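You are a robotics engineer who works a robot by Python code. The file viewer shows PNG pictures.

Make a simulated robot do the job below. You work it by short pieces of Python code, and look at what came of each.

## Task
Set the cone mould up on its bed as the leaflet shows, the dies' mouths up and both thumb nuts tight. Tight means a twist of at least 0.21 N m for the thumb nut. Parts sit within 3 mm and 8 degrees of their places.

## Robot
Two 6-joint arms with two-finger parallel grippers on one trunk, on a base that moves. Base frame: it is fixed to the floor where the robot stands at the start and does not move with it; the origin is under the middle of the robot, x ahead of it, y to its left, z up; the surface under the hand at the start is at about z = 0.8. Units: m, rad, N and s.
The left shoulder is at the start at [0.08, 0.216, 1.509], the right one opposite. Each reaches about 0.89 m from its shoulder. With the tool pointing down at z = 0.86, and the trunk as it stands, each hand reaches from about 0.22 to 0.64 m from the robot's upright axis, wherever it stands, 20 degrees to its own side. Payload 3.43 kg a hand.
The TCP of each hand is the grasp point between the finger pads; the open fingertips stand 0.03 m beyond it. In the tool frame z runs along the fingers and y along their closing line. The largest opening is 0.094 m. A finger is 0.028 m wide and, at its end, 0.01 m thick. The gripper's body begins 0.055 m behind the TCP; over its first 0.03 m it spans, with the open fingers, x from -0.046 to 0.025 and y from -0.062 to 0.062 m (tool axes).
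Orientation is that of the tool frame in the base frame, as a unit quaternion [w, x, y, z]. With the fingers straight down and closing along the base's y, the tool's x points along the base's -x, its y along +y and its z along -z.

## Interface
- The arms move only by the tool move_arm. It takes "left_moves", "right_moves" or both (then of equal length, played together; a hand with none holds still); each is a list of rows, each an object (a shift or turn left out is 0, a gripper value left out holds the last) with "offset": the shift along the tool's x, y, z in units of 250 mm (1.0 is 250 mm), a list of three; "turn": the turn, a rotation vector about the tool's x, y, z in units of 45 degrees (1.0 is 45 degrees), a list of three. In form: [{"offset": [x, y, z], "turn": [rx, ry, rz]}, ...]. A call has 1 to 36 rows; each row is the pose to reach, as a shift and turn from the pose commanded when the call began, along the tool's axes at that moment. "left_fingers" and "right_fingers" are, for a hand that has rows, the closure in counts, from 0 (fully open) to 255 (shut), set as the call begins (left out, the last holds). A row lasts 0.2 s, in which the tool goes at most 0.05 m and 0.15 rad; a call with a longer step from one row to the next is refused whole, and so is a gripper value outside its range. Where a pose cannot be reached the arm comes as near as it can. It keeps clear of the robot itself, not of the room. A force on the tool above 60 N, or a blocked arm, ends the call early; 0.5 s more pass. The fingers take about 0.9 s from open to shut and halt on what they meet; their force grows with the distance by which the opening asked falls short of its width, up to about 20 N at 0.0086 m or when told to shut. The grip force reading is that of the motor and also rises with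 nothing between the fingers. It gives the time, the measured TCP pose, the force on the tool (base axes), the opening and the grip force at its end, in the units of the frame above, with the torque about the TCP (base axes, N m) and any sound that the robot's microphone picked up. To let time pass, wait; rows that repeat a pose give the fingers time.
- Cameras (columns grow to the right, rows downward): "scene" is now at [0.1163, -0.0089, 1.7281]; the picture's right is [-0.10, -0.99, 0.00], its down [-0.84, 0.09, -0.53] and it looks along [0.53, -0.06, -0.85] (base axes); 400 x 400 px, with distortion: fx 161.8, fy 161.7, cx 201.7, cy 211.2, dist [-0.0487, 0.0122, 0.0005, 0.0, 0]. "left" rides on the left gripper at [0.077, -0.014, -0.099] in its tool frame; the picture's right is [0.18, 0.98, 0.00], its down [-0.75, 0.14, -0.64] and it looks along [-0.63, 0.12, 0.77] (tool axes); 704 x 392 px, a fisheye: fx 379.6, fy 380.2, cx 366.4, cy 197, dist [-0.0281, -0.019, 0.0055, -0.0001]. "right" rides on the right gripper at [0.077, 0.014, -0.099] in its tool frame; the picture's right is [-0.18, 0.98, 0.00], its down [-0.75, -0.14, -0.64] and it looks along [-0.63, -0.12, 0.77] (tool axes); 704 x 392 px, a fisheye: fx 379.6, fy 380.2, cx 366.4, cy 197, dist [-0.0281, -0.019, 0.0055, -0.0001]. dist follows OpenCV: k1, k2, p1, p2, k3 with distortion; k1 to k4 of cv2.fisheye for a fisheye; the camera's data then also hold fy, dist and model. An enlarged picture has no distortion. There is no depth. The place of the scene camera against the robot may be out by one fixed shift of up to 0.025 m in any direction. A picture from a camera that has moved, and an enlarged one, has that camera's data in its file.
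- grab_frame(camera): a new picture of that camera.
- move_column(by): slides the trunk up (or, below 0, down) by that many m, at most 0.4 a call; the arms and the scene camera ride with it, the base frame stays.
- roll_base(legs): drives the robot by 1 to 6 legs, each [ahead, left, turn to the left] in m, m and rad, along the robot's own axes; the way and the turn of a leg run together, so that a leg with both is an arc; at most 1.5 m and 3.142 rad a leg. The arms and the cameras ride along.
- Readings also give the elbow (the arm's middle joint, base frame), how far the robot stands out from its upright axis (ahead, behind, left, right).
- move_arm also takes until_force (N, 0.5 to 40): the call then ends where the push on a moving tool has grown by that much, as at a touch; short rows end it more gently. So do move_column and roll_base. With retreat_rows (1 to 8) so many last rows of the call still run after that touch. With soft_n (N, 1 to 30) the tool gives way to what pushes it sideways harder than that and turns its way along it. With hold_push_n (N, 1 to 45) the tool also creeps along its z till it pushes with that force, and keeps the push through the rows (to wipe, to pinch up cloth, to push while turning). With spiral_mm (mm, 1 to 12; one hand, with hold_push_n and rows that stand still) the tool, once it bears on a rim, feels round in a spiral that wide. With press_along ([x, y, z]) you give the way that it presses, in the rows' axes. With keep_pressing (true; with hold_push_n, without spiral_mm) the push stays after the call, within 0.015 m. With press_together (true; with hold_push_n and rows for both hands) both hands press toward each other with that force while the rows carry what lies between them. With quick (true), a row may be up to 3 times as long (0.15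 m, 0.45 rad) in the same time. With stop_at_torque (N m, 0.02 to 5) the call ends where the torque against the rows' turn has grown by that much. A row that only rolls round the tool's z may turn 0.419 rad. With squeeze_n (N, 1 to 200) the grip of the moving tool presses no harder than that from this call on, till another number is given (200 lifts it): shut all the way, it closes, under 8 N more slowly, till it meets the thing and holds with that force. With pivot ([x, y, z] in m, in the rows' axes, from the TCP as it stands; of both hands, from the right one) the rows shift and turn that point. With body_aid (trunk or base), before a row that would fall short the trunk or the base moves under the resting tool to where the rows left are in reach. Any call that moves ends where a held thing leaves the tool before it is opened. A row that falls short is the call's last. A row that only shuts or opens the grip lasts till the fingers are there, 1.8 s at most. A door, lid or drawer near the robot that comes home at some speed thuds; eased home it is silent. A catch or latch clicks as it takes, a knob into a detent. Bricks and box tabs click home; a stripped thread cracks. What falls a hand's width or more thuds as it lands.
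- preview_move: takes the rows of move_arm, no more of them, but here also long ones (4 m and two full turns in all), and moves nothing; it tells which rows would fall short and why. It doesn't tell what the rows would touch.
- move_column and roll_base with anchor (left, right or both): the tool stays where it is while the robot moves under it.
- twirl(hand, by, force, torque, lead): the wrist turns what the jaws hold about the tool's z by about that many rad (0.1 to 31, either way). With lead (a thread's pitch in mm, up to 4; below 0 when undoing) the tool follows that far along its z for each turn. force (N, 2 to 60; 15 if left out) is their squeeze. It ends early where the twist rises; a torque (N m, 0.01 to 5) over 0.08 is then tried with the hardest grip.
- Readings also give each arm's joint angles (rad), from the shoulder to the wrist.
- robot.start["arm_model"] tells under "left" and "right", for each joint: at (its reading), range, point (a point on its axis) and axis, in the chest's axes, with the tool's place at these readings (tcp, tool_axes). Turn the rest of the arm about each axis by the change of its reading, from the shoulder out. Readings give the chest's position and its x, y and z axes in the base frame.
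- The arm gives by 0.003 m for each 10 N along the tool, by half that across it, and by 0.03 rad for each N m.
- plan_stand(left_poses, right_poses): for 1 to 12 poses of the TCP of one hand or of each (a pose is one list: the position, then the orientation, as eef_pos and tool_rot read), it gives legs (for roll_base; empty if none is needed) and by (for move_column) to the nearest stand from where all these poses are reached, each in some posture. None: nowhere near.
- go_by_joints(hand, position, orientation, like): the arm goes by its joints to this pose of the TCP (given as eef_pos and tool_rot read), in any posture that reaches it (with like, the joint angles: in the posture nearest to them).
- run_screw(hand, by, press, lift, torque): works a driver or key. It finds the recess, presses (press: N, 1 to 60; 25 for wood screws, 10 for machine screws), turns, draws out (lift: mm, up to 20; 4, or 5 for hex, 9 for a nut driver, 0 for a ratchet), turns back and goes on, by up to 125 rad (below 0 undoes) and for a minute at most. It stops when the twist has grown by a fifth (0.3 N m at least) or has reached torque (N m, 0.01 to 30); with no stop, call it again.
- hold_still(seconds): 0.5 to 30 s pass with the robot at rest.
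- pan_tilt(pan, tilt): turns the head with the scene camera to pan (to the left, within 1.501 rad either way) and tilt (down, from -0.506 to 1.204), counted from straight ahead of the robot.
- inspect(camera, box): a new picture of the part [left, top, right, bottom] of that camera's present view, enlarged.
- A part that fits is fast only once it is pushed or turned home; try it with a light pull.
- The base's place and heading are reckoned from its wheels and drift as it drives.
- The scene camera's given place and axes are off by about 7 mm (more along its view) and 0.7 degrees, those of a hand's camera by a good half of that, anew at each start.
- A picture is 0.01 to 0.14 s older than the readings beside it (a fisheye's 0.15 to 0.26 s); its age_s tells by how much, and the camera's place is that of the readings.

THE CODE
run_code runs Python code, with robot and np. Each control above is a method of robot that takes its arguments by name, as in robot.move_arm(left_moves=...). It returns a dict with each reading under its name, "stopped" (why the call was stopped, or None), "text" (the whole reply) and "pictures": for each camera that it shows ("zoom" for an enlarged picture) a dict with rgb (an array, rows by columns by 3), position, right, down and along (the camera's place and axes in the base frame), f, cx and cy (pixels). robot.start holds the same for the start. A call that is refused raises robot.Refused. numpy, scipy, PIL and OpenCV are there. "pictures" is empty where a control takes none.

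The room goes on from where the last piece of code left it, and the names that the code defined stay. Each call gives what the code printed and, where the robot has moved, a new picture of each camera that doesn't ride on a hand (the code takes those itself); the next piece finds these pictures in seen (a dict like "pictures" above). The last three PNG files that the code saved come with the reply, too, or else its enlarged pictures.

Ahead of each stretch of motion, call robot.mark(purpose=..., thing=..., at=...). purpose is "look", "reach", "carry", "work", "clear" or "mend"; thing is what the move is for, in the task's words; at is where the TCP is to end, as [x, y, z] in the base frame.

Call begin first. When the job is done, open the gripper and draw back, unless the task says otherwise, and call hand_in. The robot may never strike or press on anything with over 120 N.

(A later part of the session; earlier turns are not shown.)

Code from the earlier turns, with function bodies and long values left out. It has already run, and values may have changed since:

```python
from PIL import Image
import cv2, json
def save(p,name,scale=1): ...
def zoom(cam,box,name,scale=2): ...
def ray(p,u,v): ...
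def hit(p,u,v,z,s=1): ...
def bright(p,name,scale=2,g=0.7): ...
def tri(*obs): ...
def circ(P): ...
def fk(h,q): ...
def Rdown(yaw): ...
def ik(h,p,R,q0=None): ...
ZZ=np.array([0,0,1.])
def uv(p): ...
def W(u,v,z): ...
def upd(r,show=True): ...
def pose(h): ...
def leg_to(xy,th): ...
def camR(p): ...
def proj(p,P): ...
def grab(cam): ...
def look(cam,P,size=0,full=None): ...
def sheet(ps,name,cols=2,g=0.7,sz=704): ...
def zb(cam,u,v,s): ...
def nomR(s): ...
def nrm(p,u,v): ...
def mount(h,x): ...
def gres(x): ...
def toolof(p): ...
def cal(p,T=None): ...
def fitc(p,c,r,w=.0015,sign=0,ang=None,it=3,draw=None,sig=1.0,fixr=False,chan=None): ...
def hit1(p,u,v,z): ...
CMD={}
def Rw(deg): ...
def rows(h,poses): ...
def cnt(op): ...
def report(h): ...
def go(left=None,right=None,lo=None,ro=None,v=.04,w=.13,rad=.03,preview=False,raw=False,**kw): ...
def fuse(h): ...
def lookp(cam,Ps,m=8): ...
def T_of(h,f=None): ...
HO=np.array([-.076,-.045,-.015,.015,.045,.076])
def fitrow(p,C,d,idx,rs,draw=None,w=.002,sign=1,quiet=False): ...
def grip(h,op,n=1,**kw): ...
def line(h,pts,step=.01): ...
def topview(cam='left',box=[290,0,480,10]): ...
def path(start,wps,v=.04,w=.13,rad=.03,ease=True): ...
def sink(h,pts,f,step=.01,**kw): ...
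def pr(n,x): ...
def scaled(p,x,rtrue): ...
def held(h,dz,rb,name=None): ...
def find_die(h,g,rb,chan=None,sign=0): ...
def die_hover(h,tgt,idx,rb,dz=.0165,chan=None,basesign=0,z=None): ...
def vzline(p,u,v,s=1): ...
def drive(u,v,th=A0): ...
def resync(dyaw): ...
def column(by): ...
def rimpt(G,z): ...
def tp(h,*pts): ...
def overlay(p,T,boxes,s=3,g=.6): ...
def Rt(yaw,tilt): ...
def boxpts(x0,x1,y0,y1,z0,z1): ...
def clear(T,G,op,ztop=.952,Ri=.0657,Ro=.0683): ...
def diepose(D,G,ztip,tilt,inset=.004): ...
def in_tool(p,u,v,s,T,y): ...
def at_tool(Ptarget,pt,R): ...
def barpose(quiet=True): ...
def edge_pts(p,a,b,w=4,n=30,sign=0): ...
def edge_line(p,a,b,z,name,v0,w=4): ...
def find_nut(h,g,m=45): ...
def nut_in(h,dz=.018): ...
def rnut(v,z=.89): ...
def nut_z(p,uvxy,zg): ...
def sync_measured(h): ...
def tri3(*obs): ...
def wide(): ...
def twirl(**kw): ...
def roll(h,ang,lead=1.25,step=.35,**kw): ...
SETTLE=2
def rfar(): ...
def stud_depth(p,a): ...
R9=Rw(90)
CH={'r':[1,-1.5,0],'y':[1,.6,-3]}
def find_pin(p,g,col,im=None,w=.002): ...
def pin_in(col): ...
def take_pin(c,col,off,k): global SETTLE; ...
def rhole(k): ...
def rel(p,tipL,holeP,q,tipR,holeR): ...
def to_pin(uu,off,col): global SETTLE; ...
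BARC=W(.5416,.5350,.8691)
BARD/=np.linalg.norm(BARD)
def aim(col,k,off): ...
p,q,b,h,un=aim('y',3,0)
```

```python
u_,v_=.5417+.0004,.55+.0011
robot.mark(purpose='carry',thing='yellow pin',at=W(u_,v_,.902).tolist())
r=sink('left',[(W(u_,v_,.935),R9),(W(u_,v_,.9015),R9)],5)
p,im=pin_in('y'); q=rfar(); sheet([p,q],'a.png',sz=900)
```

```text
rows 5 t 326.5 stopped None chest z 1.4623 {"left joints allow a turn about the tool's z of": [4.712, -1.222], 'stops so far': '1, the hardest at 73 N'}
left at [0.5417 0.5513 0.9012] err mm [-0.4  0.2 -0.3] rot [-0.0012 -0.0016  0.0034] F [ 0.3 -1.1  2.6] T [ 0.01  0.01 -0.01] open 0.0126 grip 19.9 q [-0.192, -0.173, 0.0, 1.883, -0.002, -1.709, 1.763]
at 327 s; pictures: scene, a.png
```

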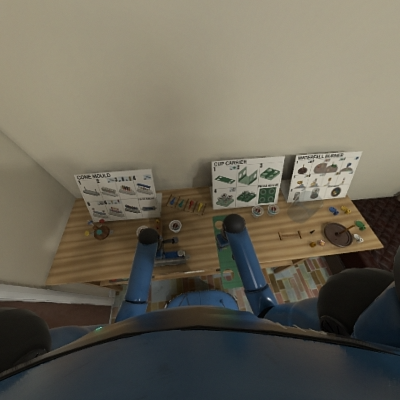

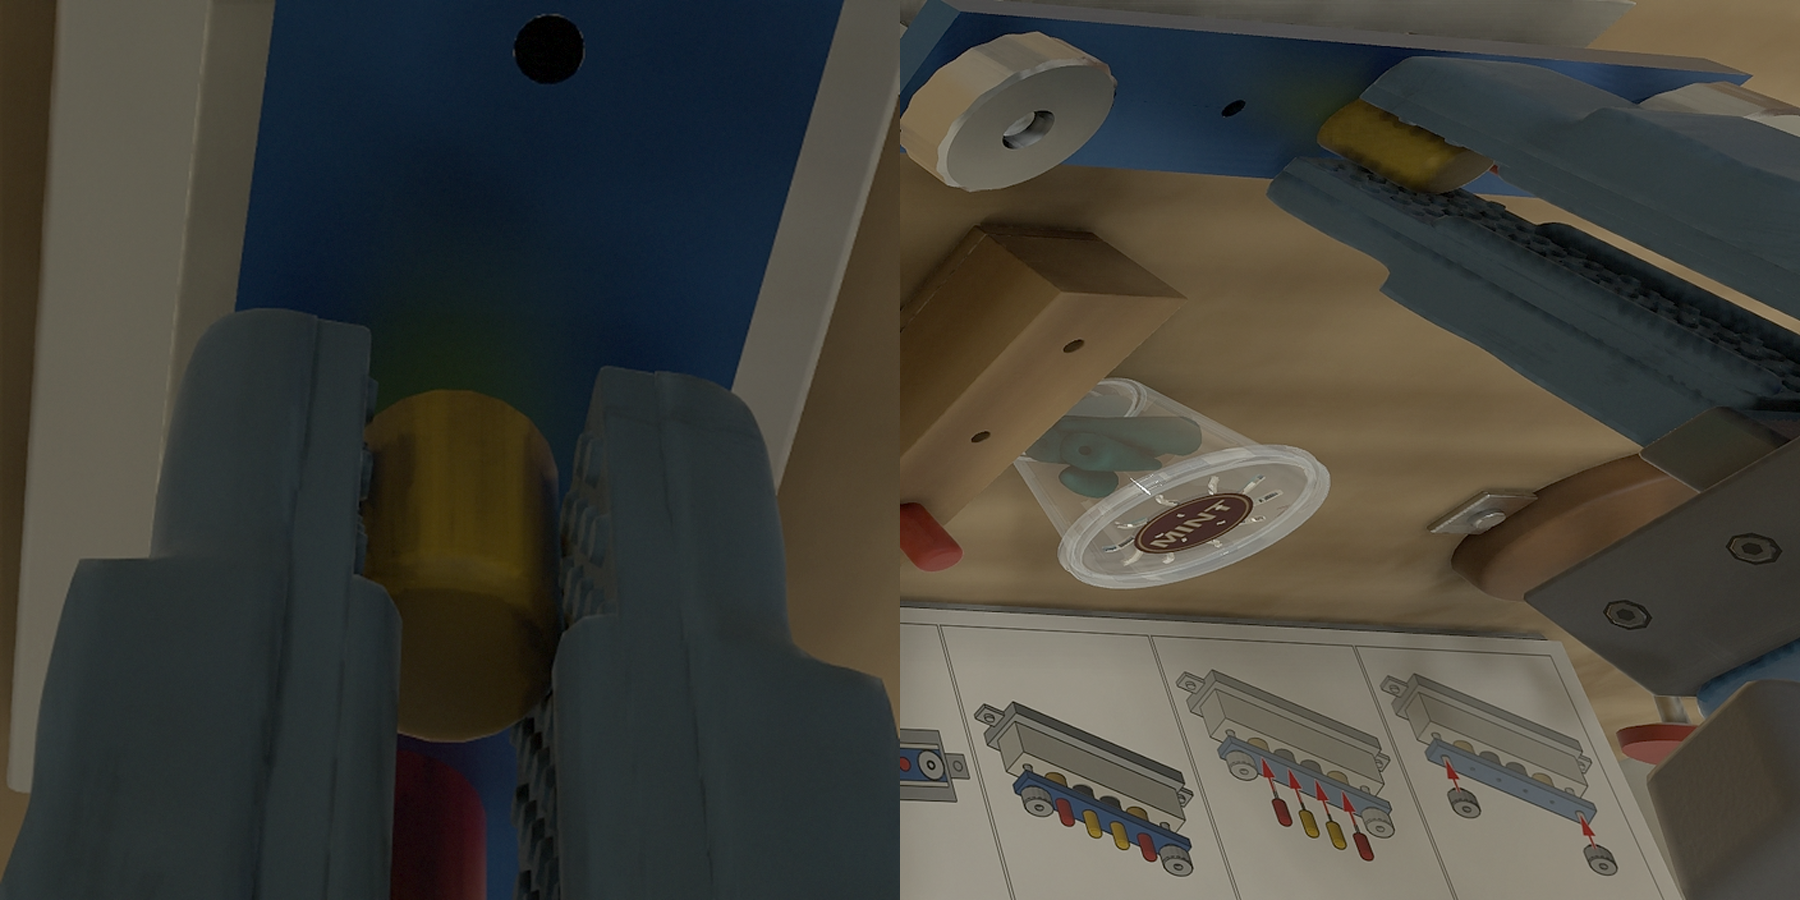

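```python
k=704/900
for a in [(900,603),(1250,620),(1540,634)]:
    print(uv(hit1(q,(a[0]-900)*k,a[1]*k,.8)))
f=cal(grab('left'),CMD['left']); im=f['rgb'].copy()
for uu in [.80,.82,.84,.86]:
    for x,y in proj(f,np.array([W(uu,vv,.8) for vv in np.arange(.5,.9,.02)])): cv2.circle(im,(int(x),int(y)),1,(255,0,0),-1)
Image.fromarray(cv2.resize((255*(im/255.)**.7).astype(np.uint8),None,fx=2,fy=2)).save('a.png')
zoom('scene',[70,160,200,290],'b.png',1)
go(left=[(W(.542,.551,.942),R9),(W(.746,.5917,.938),R9),(W(.756,.5917,.8675),R9)],preview=True)
```

```text
[0.8076 0.6781 0.8   ]
[0.8084 0.8443 0.8   ]
[0.809  0.9873 0.8   ]
12 every row is in reach
at 327 s; pictures: scene, a.png, b.png
```

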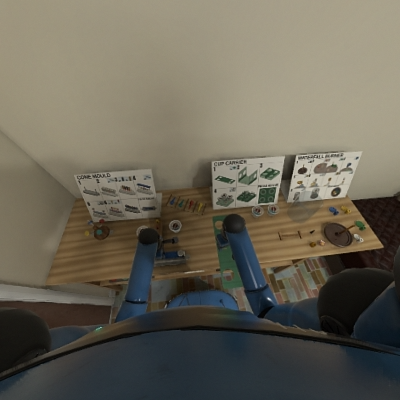

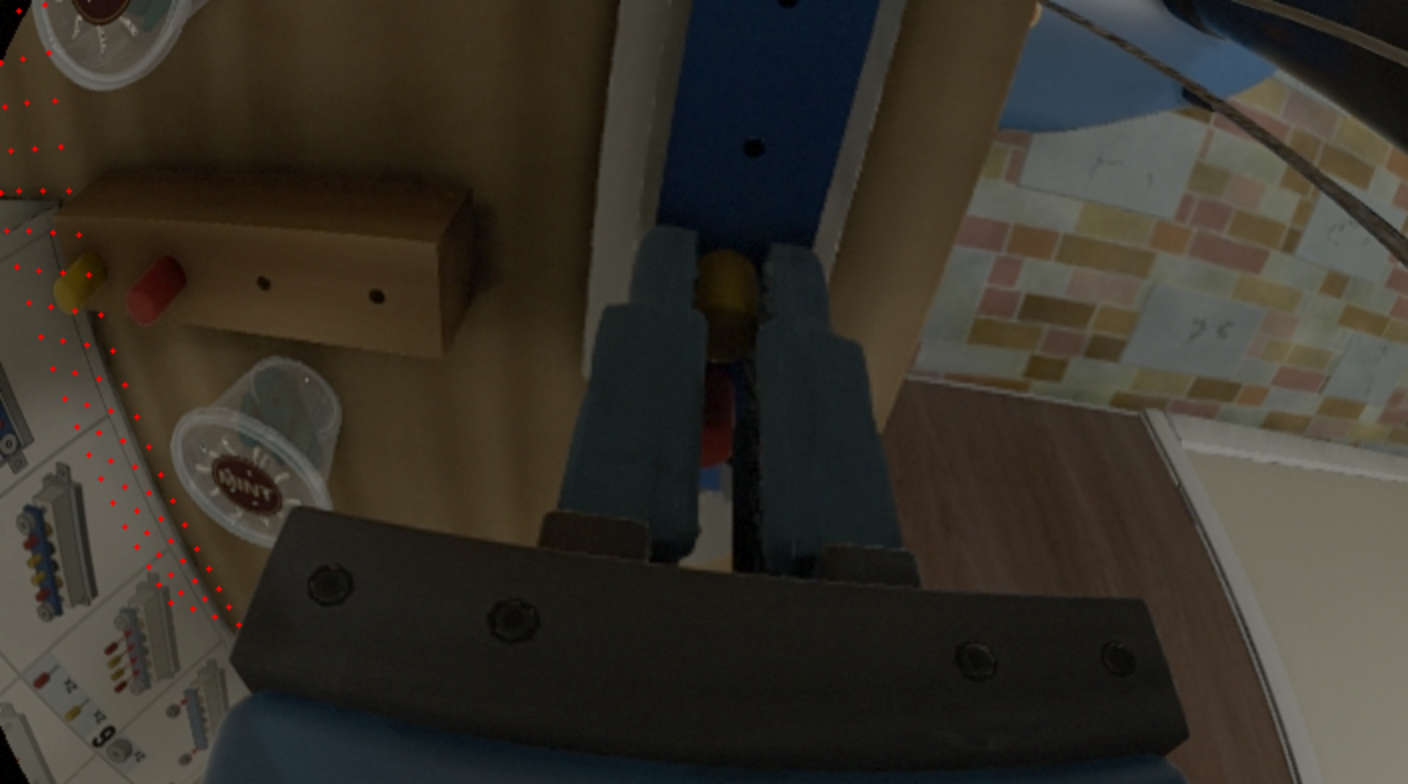

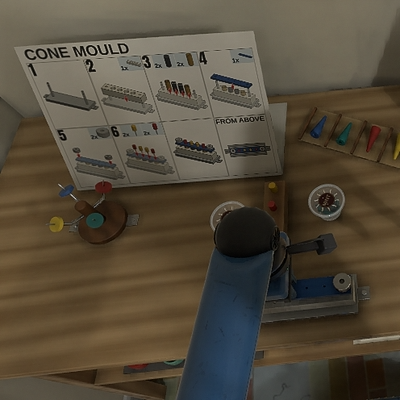

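```python
s=robot.inspect(camera='scene',box=[70,160,200,290])['pictures']['zoom']; print(s['rgb'].shape)
def ray(s,x,y):
    d=np.array(s['along'])+np.array(s['right'])*(x-s['cx'])/s['f']+np.array(s['down'])*(y-s['cy'])/s['f']; return uv(np.array(s['position'])),uv(d*100)/100
def at(s,x,y,ax,val):
    o,d=ray(s,x,y); return o+d*(val-o[ax])/d[ax]
bl=at(s,83,190,2,.803); br=at(s,277,175,2,.803); print(bl,br)
print(at(s,14,47,1,bl[1]),at(s,258,31,1,br[1]))
for z in [1.0,1.03,1.06,1.09]: 
    a=at(s,14,47,2,z); b_=at(s,258,31,2,z); print(z,a,b_,a[1]-b_[1],bl[1]-br[1])
```

```text
(400, 400, 3)
[0.8218 0.9971 0.803 ] [0.8168 0.599  0.803 ]
[0.9596 0.9971 1.0743] [1.0314 0.599  1.0054]
1.0 [1.0416 1.0723 1.    ] [1.0373 0.6008 1.    ] 0.47151036286137715 0.39807709951915793
1.03 [1.0085 1.0419 1.03  ] [1.0044 0.5911 1.03  ] 0.4507907043205227 0.39807709951915793
1.06 [0.9754 1.0116 1.06  ] [0.9715 0.5815 1.06  ] 0.4300710457796685 0.39807709951915793
1.09 [0.9423 0.9813 1.09  ] [0.9386 0.5719 1.09  ] 0.4093513872388138 0.39807709951915793
at 327 s; pictures: 543_zoom.png
```

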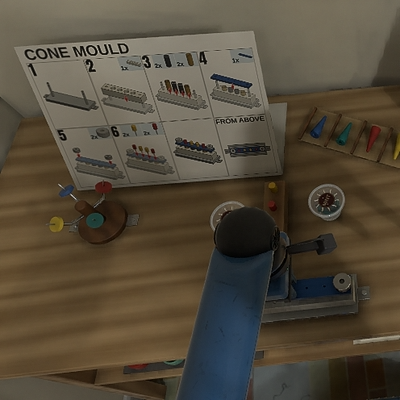

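```python
robot.mark(purpose='clear',thing='yellow pin',at=W(u_,v_,.94).tolist())
grip('left',.026)
p,b,t=to_pin(.756,0,'y')
```

```text
grip t 327.3 None {'left_mean force': [0.01, -0.14, 0.34], 'right_mean force': [0.19, 0.3, 0.23], 'stops so far': '1, the hardest at 73 N'}
left at [0.5416 0.5513 0.9009] err mm [-0.5  0.2 -0.6] rot [-0.0012 -0.0016  0.0034] F [-0.3 -0.8  0.6] T [ 0.   -0.01  0.01] open 0.0268 grip 0.1 q [-0.192, -0.173, 0.0, 1.883, 0.0, -1.709, 1.763]
rows 13 t 330.0 stopped None chest z 1.4622 {'left_mean force': [0.19, 0.04, -0.22], 'right_mean force': [0.11, -0.11, -0.37], "left joints allow a turn about the tool's z of": [4.538, -1.396], 'stops so far': '1, the hardest at 73 N'}
left at [0.7557 0.5932 0.8972] err mm [-0.3  1.5  1.2] rot [-0.0012 -0.0016  0.0034] F [0.4 0.  0.5] T [-0.04  0.02 -0.05] open 0.0268 grip 0.1 q [-0.031, 0.435, 0.0, 1.1, 0.0, -1.534, 1.602]
base [0.756  0.5922 0.8335] (0.00698, 3e-05)
top [0.756  0.5918 0.853 ] (0.00667, 3e-05)
at 330 s; pictures: scene, a.png
```

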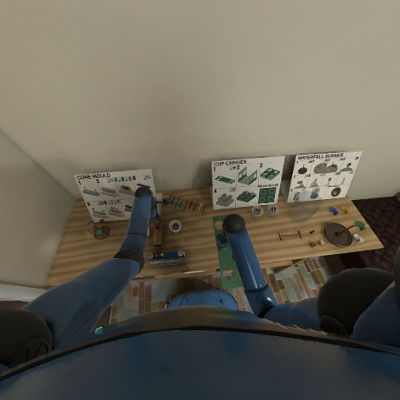

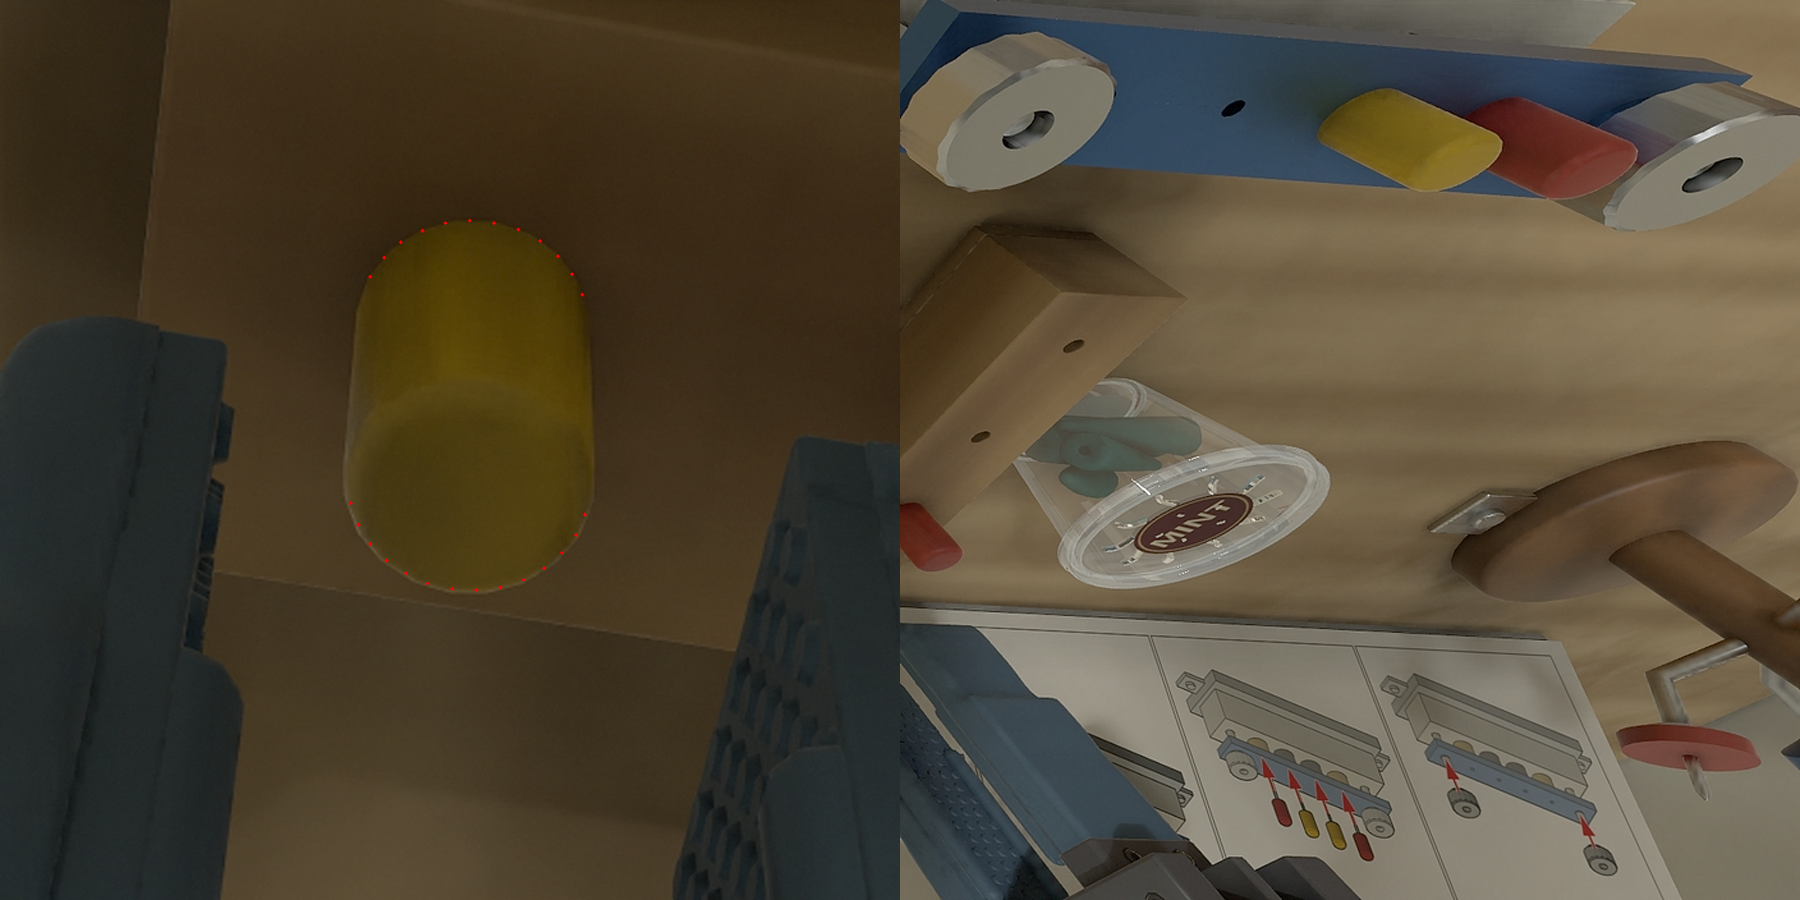

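```python
BARC=W(.5419,.5355,.8691)
take_pin((.756,.5915),'y',0,2)
p,q,b,h,un=aim('y',2,0)
```

```text
rows 5 t 331.3 stopped None chest z 1.4622 {"left joints allow a turn about the tool's z of": [4.538, -1.396], 'stops so far': '1, the hardest at 73 N'}
left at [0.7544 0.5925 0.8667] err mm [-1.6  1.  -0.8] rot [-0.0012 -0.0016  0.0034] F [ 0.2  0.5 -0.6] T [ 0.01  0.   -0.01] open 0.0268 grip 0.1 q [-0.031, 0.457, 0.0, 0.972, 0.0, -1.428, 1.602]
grip t 332.1 None {'left_mean force': [0.01, -0.2, 0.43], 'right_mean force': [-0.26, 0.21, 0.09], 'stops so far': '1, the hardest at 73 N'}
left at [0.7557 0.5927 0.8682] err mm [-0.3  1.2  0.7] rot [-0.0012 -0.0016  0.0034] F [ 0.3 -0.   0.3] T [-0.03  0.02  0.01] open 0.0125 grip 20.2 q [-0.03, 0.459, 0.0, 0.972, 0.0, -1.428, 1.602]
rows 15 t 335.2 stopped None chest z 1.4622 {'left_mean force': [0.31, 0.22, 0.18], 'right_mean force': [0.05, 0.3, 0.11], "left joints allow a turn about the tool's z of": [4.712, -1.047], 'stops so far': '1, the hardest at 73 N'}
left at [0.5415 0.5203 0.9431] err mm [-0.3 -0.2  1.1] rot [-0.0012 -0.0016  0.0034] F [-0.6 -0.4  0.4] T [-0.02  0.03 -0.03] open 0.0125 grip 20.4 q [-0.291, -0.143, 0.0, 1.983, 0.0, -1.838, 1.864]
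base [0.5418 0.5209 0.908 ] (0.007, 3e-05)
top [0.5419 0.521  0.9275] (0.0064, 6e-05)
hole [0.5413 0.5202 0.8691] (0.00201, 2e-05)
at 335 s; pictures: scene, a.png
```

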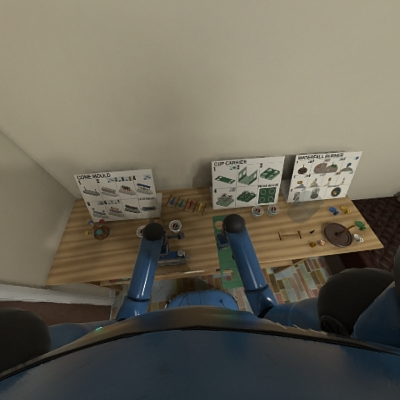

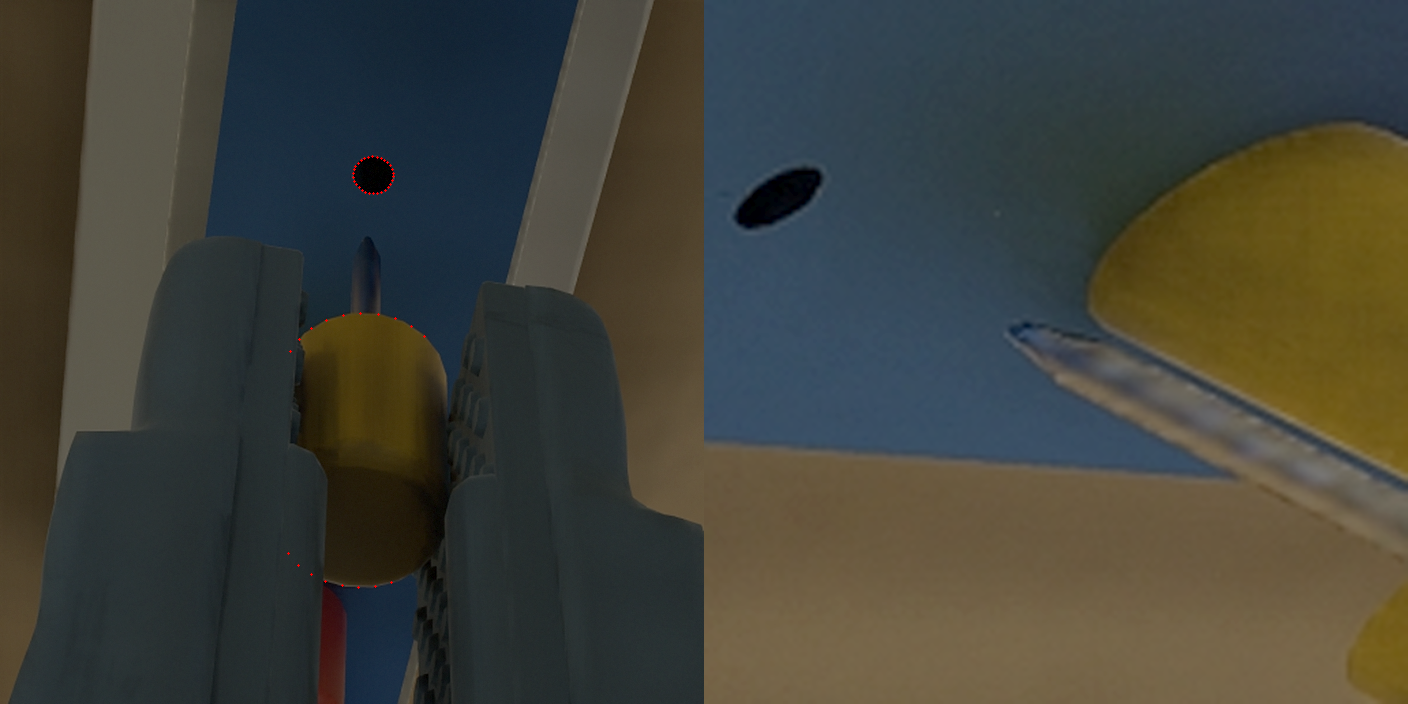

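```python
T=rel(p,[367,239],h[0],q,un([1016,330]),un([778,197])); c=uv(CMD['left'][0]); d=uv((h[0]-T)*100)/100; print(c,d)
assert abs(d[:2]).max()<.002
u_,v_=c[0]+d[0]-.0002,c[1]+d[1]-.0002
robot.mark(purpose='carry',thing='yellow pin',at=W(u_,v_,.902).tolist())
r=sink('left',[(W(u_,v_,.935),R9),(W(u_,v_,.9015),R9)],5)
p,im=pin_in('y'); q=rfar(); sheet([p,q],'a.png',sz=900)
```

```text
tip [0.5418 0.52   0.8836] res [ 0.6  0.5 -0.6  0.5] shift mm [ -0.47   0.25 -14.46]
[0.5418 0.5205 0.942 ] [-0.0005  0.0002 -0.0145]
rows 5 t 337.2 stopped None chest z 1.4623 {"left joints allow a turn about the tool's z of": [4.712, -1.047], 'stops so far': '1, the hardest at 73 N'}
left at [0.5396 0.5202 0.9025] err mm [-1.6 -0.4  1. ] rot [-0.0012 -0.0016  0.0034] F [-0.1  0.4 -0.6] T [ 0.02  0.02 -0.01] open 0.0125 grip 19.9 q [-0.291, -0.155, 0.0, 1.866, -0.002, -1.71, 1.864]
at 337 s; pictures: scene, a.png
```

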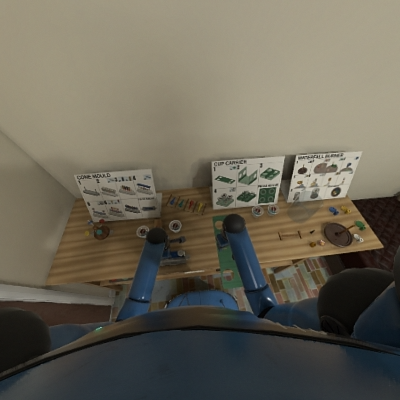

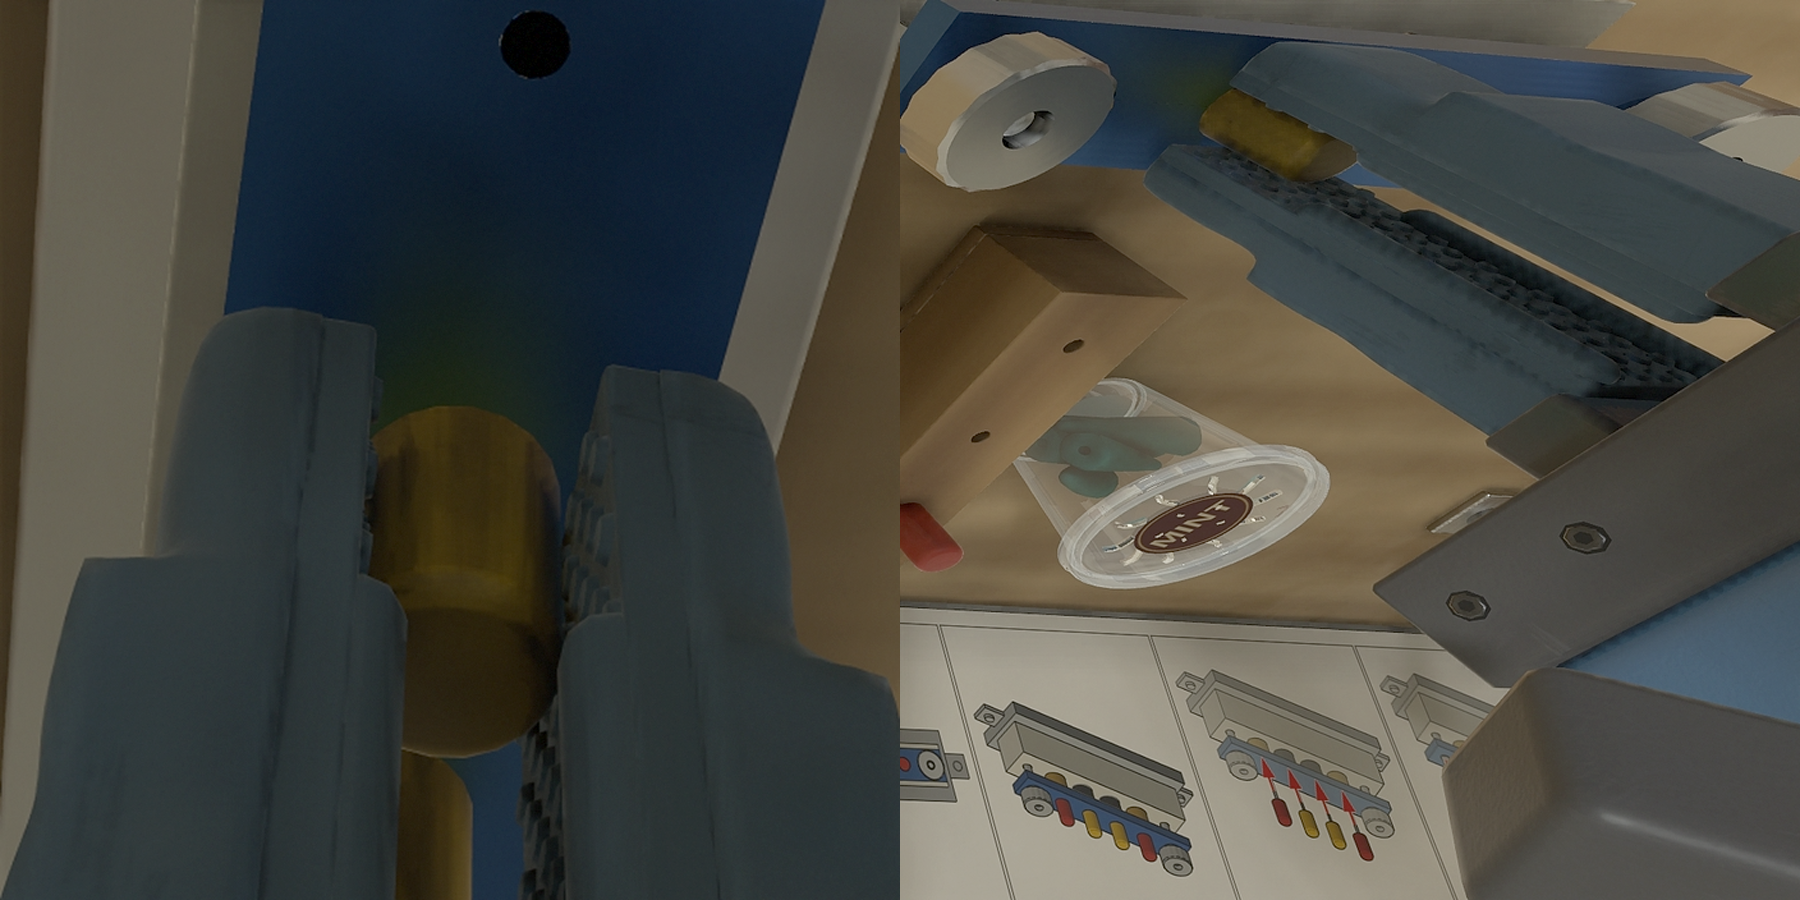

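```python
robot.mark(purpose='clear',thing='yellow pin',at=W(u_,v_,.94).tolist())
grip('left',.026)
p,b,t=to_pin(.716,-.002,'r')
```

```text
grip t 338.2 None {'left_mean force': [0.14, 0.07, 0.14], 'right_mean force': [0.06, 0.23, -0.1], 'stops so far': '1, the hardest at 73 N'}
left at [0.5388 0.5199 0.9021] err mm [-2.3 -0.7  0.6] rot [-0.0012 -0.0016  0.0034] F [-0.1 -0.3 -0.4] T [0.01 0.   0.03] open 0.0257 grip 0.2 q [-0.293, -0.157, 0.0, 1.868, -0.002, -1.709, 1.864]
rows 12 t 340.6 stopped None chest z 1.4622 {'left_mean force': [-0.36, -0.54, 0.0], 'right_mean force': [-0.37, -0.17, 0.47], "left joints allow a turn about the tool's z of": [4.538, -1.396], 'stops so far': '1, the hardest at 73 N'}
left at [0.7159 0.5954 0.8972] err mm [-0.1  1.7  1.2] rot [0.     0.     0.0034] F [0.1 0.9 0.2] T [-0.01 -0.01 -0.02] open 0.0257 grip 0.1 q [-0.028, 0.305, 0.0, 1.299, 0.0, -1.604, 1.6]
base [0.7153 0.5913 0.8335] (0.00698, 2e-05)
top [0.7154 0.5909 0.853 ] (0.0067, 2e-05)
at 341 s; pictures: scene, a.png
```

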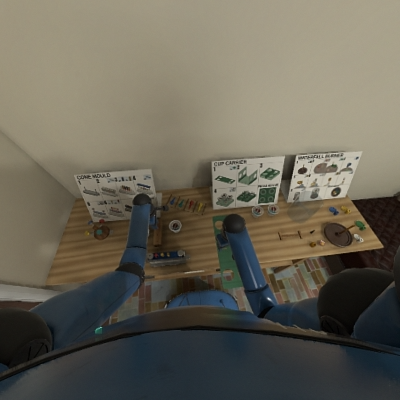

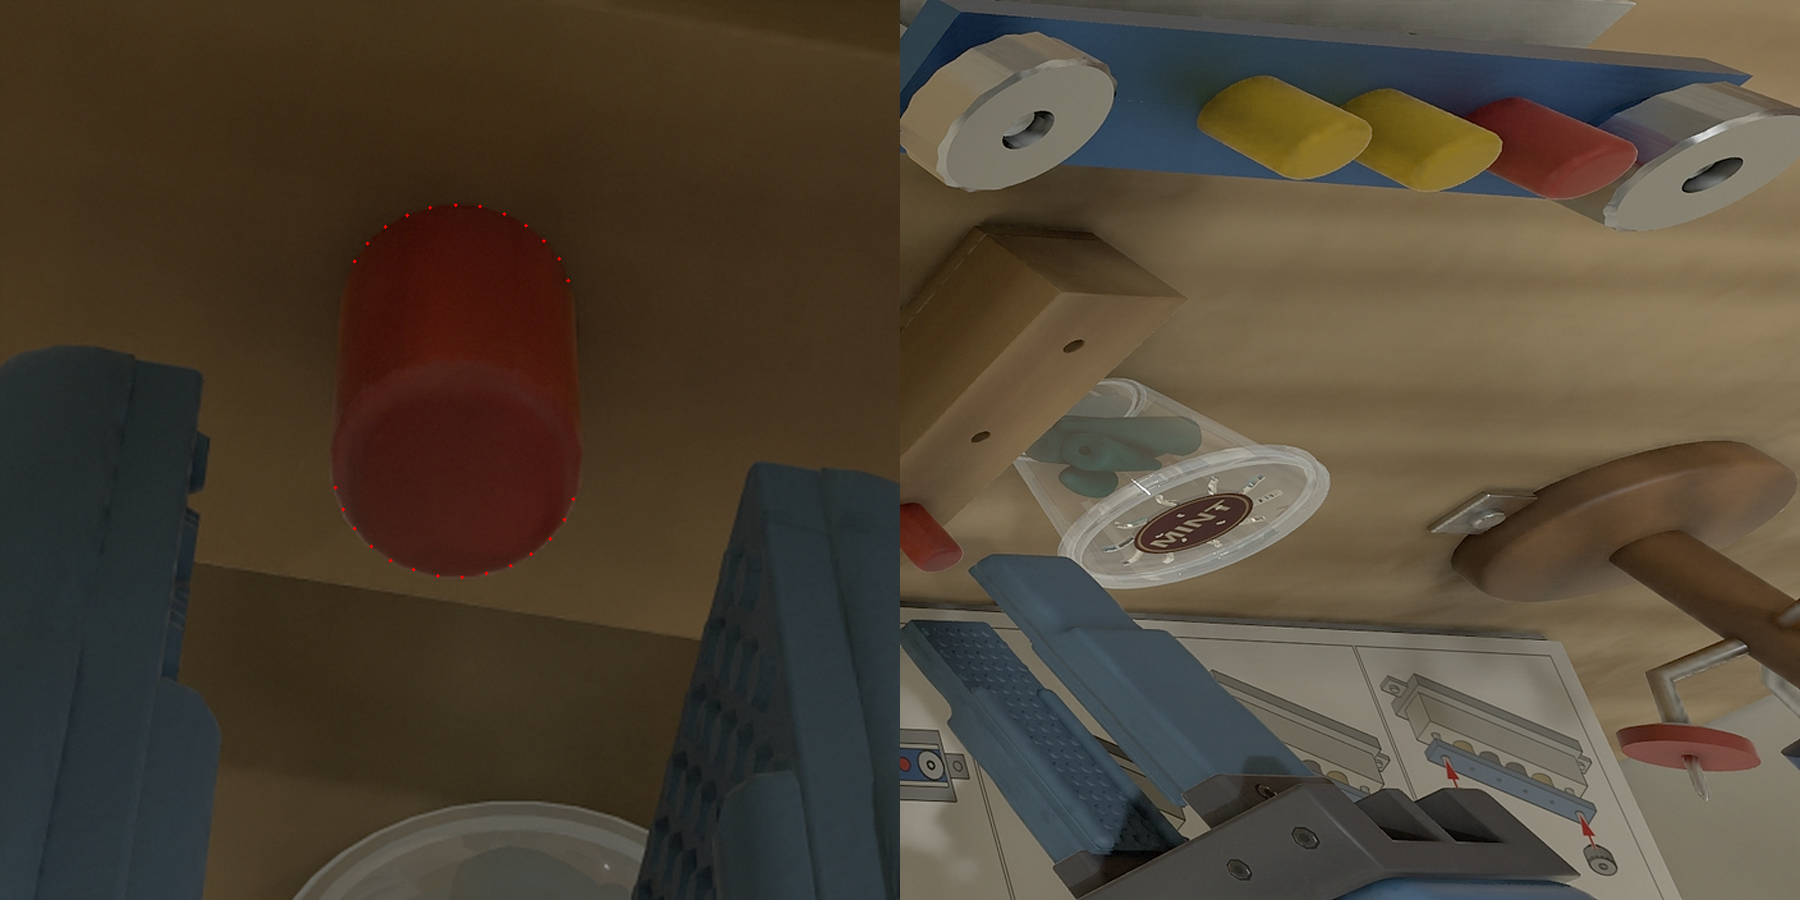

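```python
BARC=W(.5416,.5357,.8691)
take_pin((.7154,.5908),'r',-.002,1)
p,q,b,h,un=aim('r',1,-.002)
```

```text
rows 5 t 341.8 stopped None chest z 1.4622 {"left joints allow a turn about the tool's z of": [4.538, -1.396], 'stops so far': '1, the hardest at 73 N'}
left at [0.7149 0.5939 0.8692] err mm [-0.5  1.1  1.7] rot [-0.0012 -0.0016  0.0034] F [-0.2 -0.3  0.4] T [-0.    0.01 -0.01] open 0.0257 grip 0.1 q [-0.031, 0.314, 0.0, 1.194, 0.0, -1.508, 1.602]
grip t 342.8 None {'left_mean force': [-0.08, 0.0, -0.05], 'right_mean force': [-0.23, 0.04, -0.17], 'stops so far': '1, the hardest at 73 N'}
left at [0.7151 0.594  0.8688] err mm [-0.3  1.2  1.3] rot [-0.0012 -0.0016  0.0034] F [0.9 1.  0.4] T [ 0.   -0.01  0.02] open 0.0125 grip 19.8 q [-0.031, 0.316, 0.0, 1.192, 0.0, -1.506, 1.602]
rows 14 t 345.7 stopped None chest z 1.4622 {'left_mean force': [0.1, -0.1, -0.1], 'right_mean force': [0.05, 0.39, 0.46], "left joints allow a turn about the tool's z of": [4.887, -1.047], 'stops so far': '1, the hardest at 73 N'}
left at [0.5429 0.4932 0.9431] err mm [1.5 0.5 1.1] rot [-0.0012 -0.0016  0.0034] F [0.4 0.2 0.1] T [-0.02 -0.02  0.01] open 0.0125 grip 19.1 q [-0.374, -0.119, 0.0, 1.96, 0.0, -1.841, 1.946]
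base [0.5413 0.4919 0.908 ] (0.007, 3e-05)
top [0.5413 0.4919 0.9275] (0.0064, 0.00012)
hole [0.5409 0.4891 0.8691] (0.00201, 2e-05)
at 346 s; pictures: scene, a.png
```

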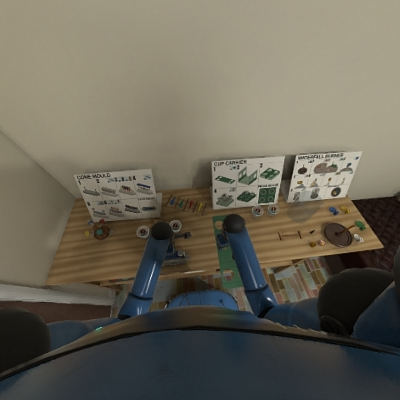

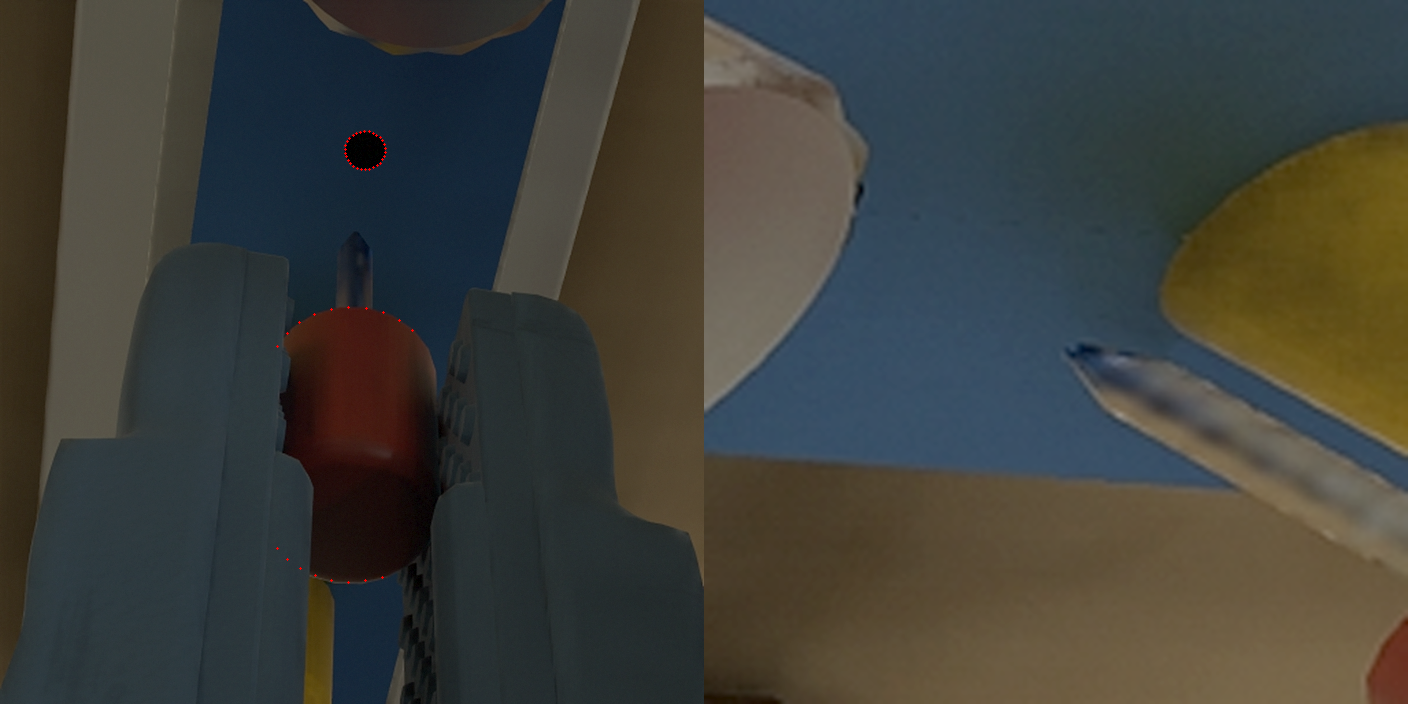

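```python
T=rel(p,[356,234],h[0],q,un([1074,351]),un([821,209])); c=uv(CMD['left'][0]); d=uv((h[0]-T)*100)/100; print(c,d)
for z in [.883,.886]: print([uv(hit1(p,x,y,z)) for x,y in [(400,54),(465,54),(335,30),(525,32)]])
print([uv(hit1(p,x,y,.912)) for x,y in [(289,259),(469,289)]])
```

```text
tip [0.5414 0.4906 0.8842] res [ 0.  0. -0.  0.] shift mm [ -0.51  -1.5  -15.12]
[0.5414 0.4927 0.942 ] [-0.0005 -0.0015 -0.0151]
[array([0.3764, 0.6119, 0.883 ]), array([0.3713, 0.6093, 0.883 ]), array([0.3825, 0.6126, 0.883 ]), array([0.3676, 0.6051, 0.883 ])]
[array([0.377 , 0.6109, 0.886 ]), array([0.372 , 0.6083, 0.886 ]), array([0.383 , 0.6116, 0.886 ]), array([0.3684, 0.6042, 0.886 ])]
[array([0.3822, 0.6202, 0.912 ]), array([0.3685, 0.616 , 0.912 ])]
at 346 s; pictures: none, as the robot has not moved
```

```python
for z in [.883,.886]: print([at(p,x,y,2,z) for x,y in [(400,54),(465,54),(335,30),(525,32)]])
print([at(p,x,y,2,.912) for x,y in [(289,259),(469,289)]])
```

```text
[array([0.5404, 0.4734, 0.883 ]), array([0.5348, 0.4723, 0.883 ]), array([0.5464, 0.4723, 0.883 ]), array([0.53  , 0.4695, 0.883 ])]
[array([0.5407, 0.4722, 0.886 ]), array([0.5352, 0.4712, 0.886 ]), array([0.5466, 0.4711, 0.886 ]), array([0.5305, 0.4684, 0.886 ])]
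[array([0.5484, 0.4796, 0.912 ]), array([0.534 , 0.4796, 0.912 ])]
at 346 s; pictures: none, as the robot has not moved
```

```python
u_,v_=c[0]-.0006,c[1]-.0018
robot.mark(purpose='carry',thing='red pin',at=W(u_,v_,.902).tolist())
r=sink('left',[(W(u_,v_,.935),R9),(W(u_,v_,.9015),R9)],5)
p,im=pin_in('r'); q=rfar(); sheet([p,q],'a.png',sz=900)
```

```text
rows 5 t 347.7 stopped None chest z 1.4622 {"left joints allow a turn about the tool's z of": [4.887, -1.047], 'stops so far': '1, the hardest at 73 N'}
left at [0.5405 0.4912 0.9021] err mm [-0.3  0.3  0.6] rot [0.     0.     0.0034] F [-0.3  1.  -0.4] T [ 0.01 -0.03  0.  ] open 0.0125 grip 19.5 q [-0.382, -0.127, 0.0, 1.841, -0.002, -1.714, 1.955]
at 348 s; pictures: scene, a.png
```

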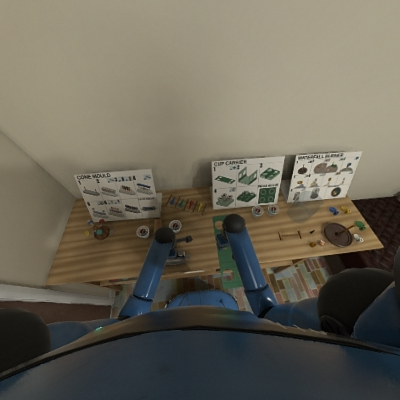

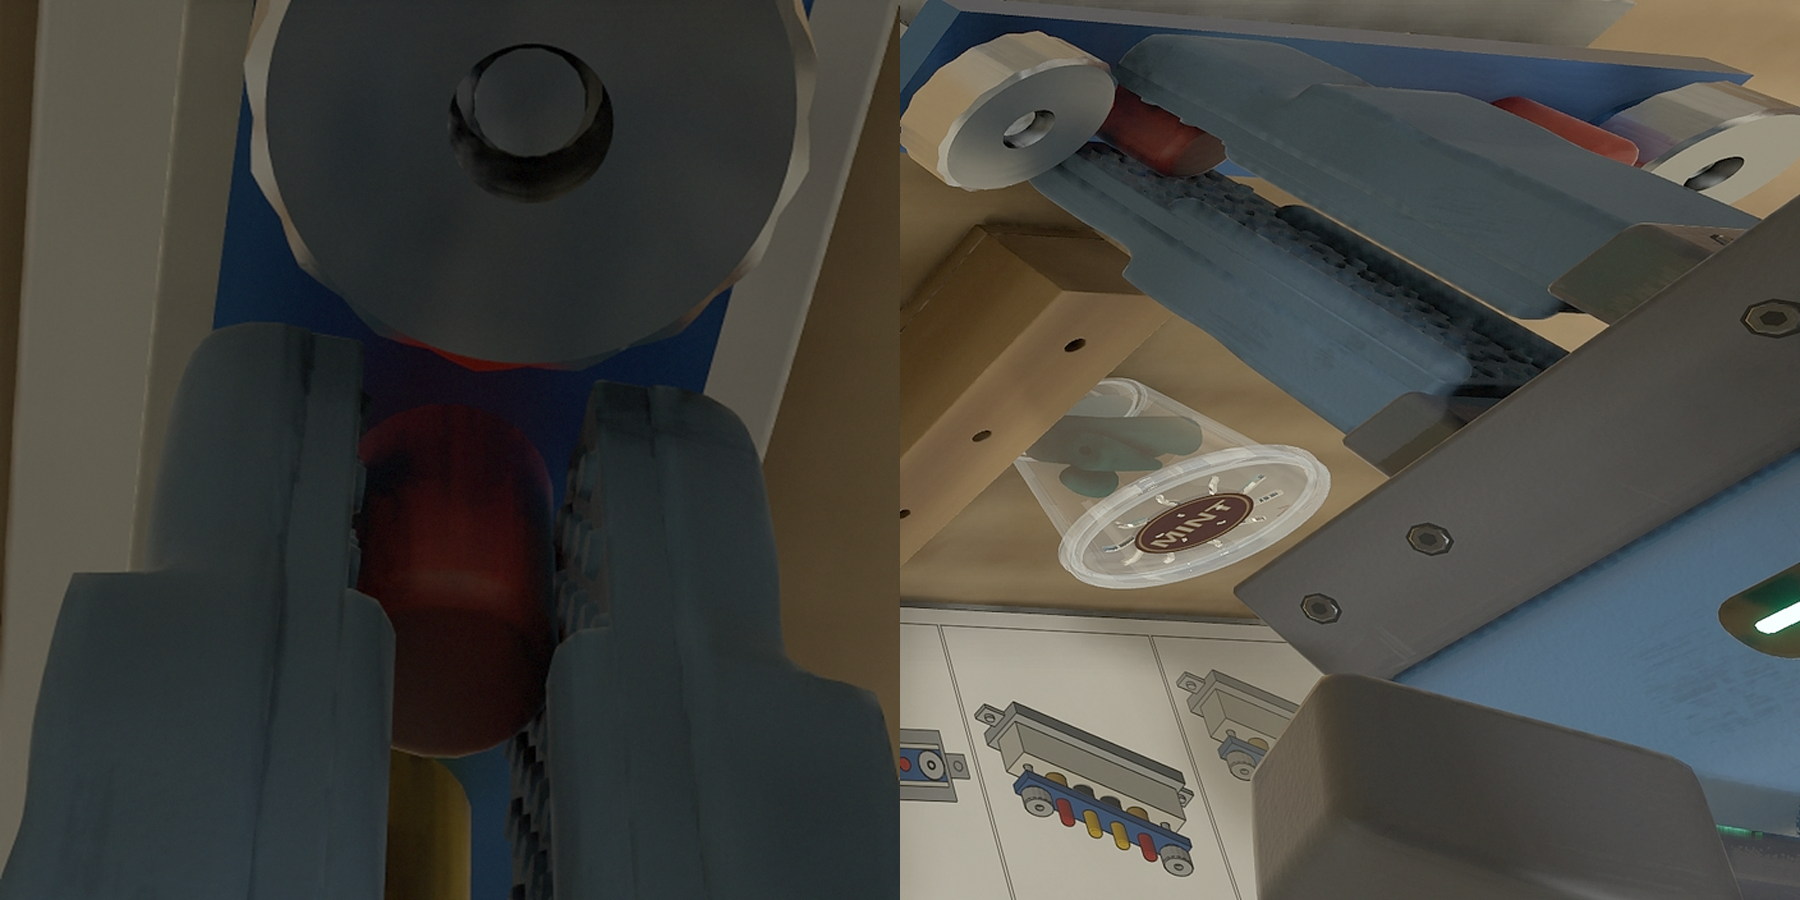

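```python
SETTLE=0
wp=[(W(u_,v_,.955),R9),(W(.59,.75,1.0),Rw(70))]
r=go(left=wp,preview=True,rad=.015); assert 'every row is in reach' in r['text']
robot.mark(purpose='clear',thing='red pin',at=wp[-1][0].tolist())
grip('left',.026)
go(left=wp,rad=.015,lo=.06)
q=rfar(); s=robot.inspect(camera='scene',box=[135,225,202,292])['pictures']['zoom']; s2=robot.inspect(camera='scene',box=[100,185,165,225])['pictures']['zoom']
q2=robot.inspect(camera='right',box=[620,60,704,220])['pictures']['zoom']
sheet([q,q2,s,s2],'a.png',sz=800)
```

```text
10 every row is in reach
grip t 348.4 None {'left_mean force': [0.07, -0.24, 0.12], 'right_mean force': [-0.15, 0.12, -0.06], 'stops so far': '1, the hardest at 73 N'}
left at [0.5407 0.4911 0.9021] err mm [-0.1  0.2  0.6] rot [-0.0012 -0.0016  0.0034] F [-0.3  0.6  0. ] T [ 0.03 -0.02  0.  ] open 0.0258 grip 0.1 q [-0.382, -0.127, 0.0, 1.841, 0.0, -1.712, 1.953]
rows 10 t 350.7 stopped None chest z 1.4622 {"left joints allow a turn about the tool's z of": [3.665, -2.094], 'stops so far': '1, the hardest at 73 N'}
left at [0.5898 0.751  1.0018] err mm [-0.2  1.   1.8] rot [0.     0.     0.0047] F [0.  0.2 1.1] T [ 0.04  0.01 -0.02] open 0.0595 grip 0.2 q [0.403, 0.073, 0.0, 1.939, 0.002, -2.011, 0.82]
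at 351 s; pictures: scene, a.png
```

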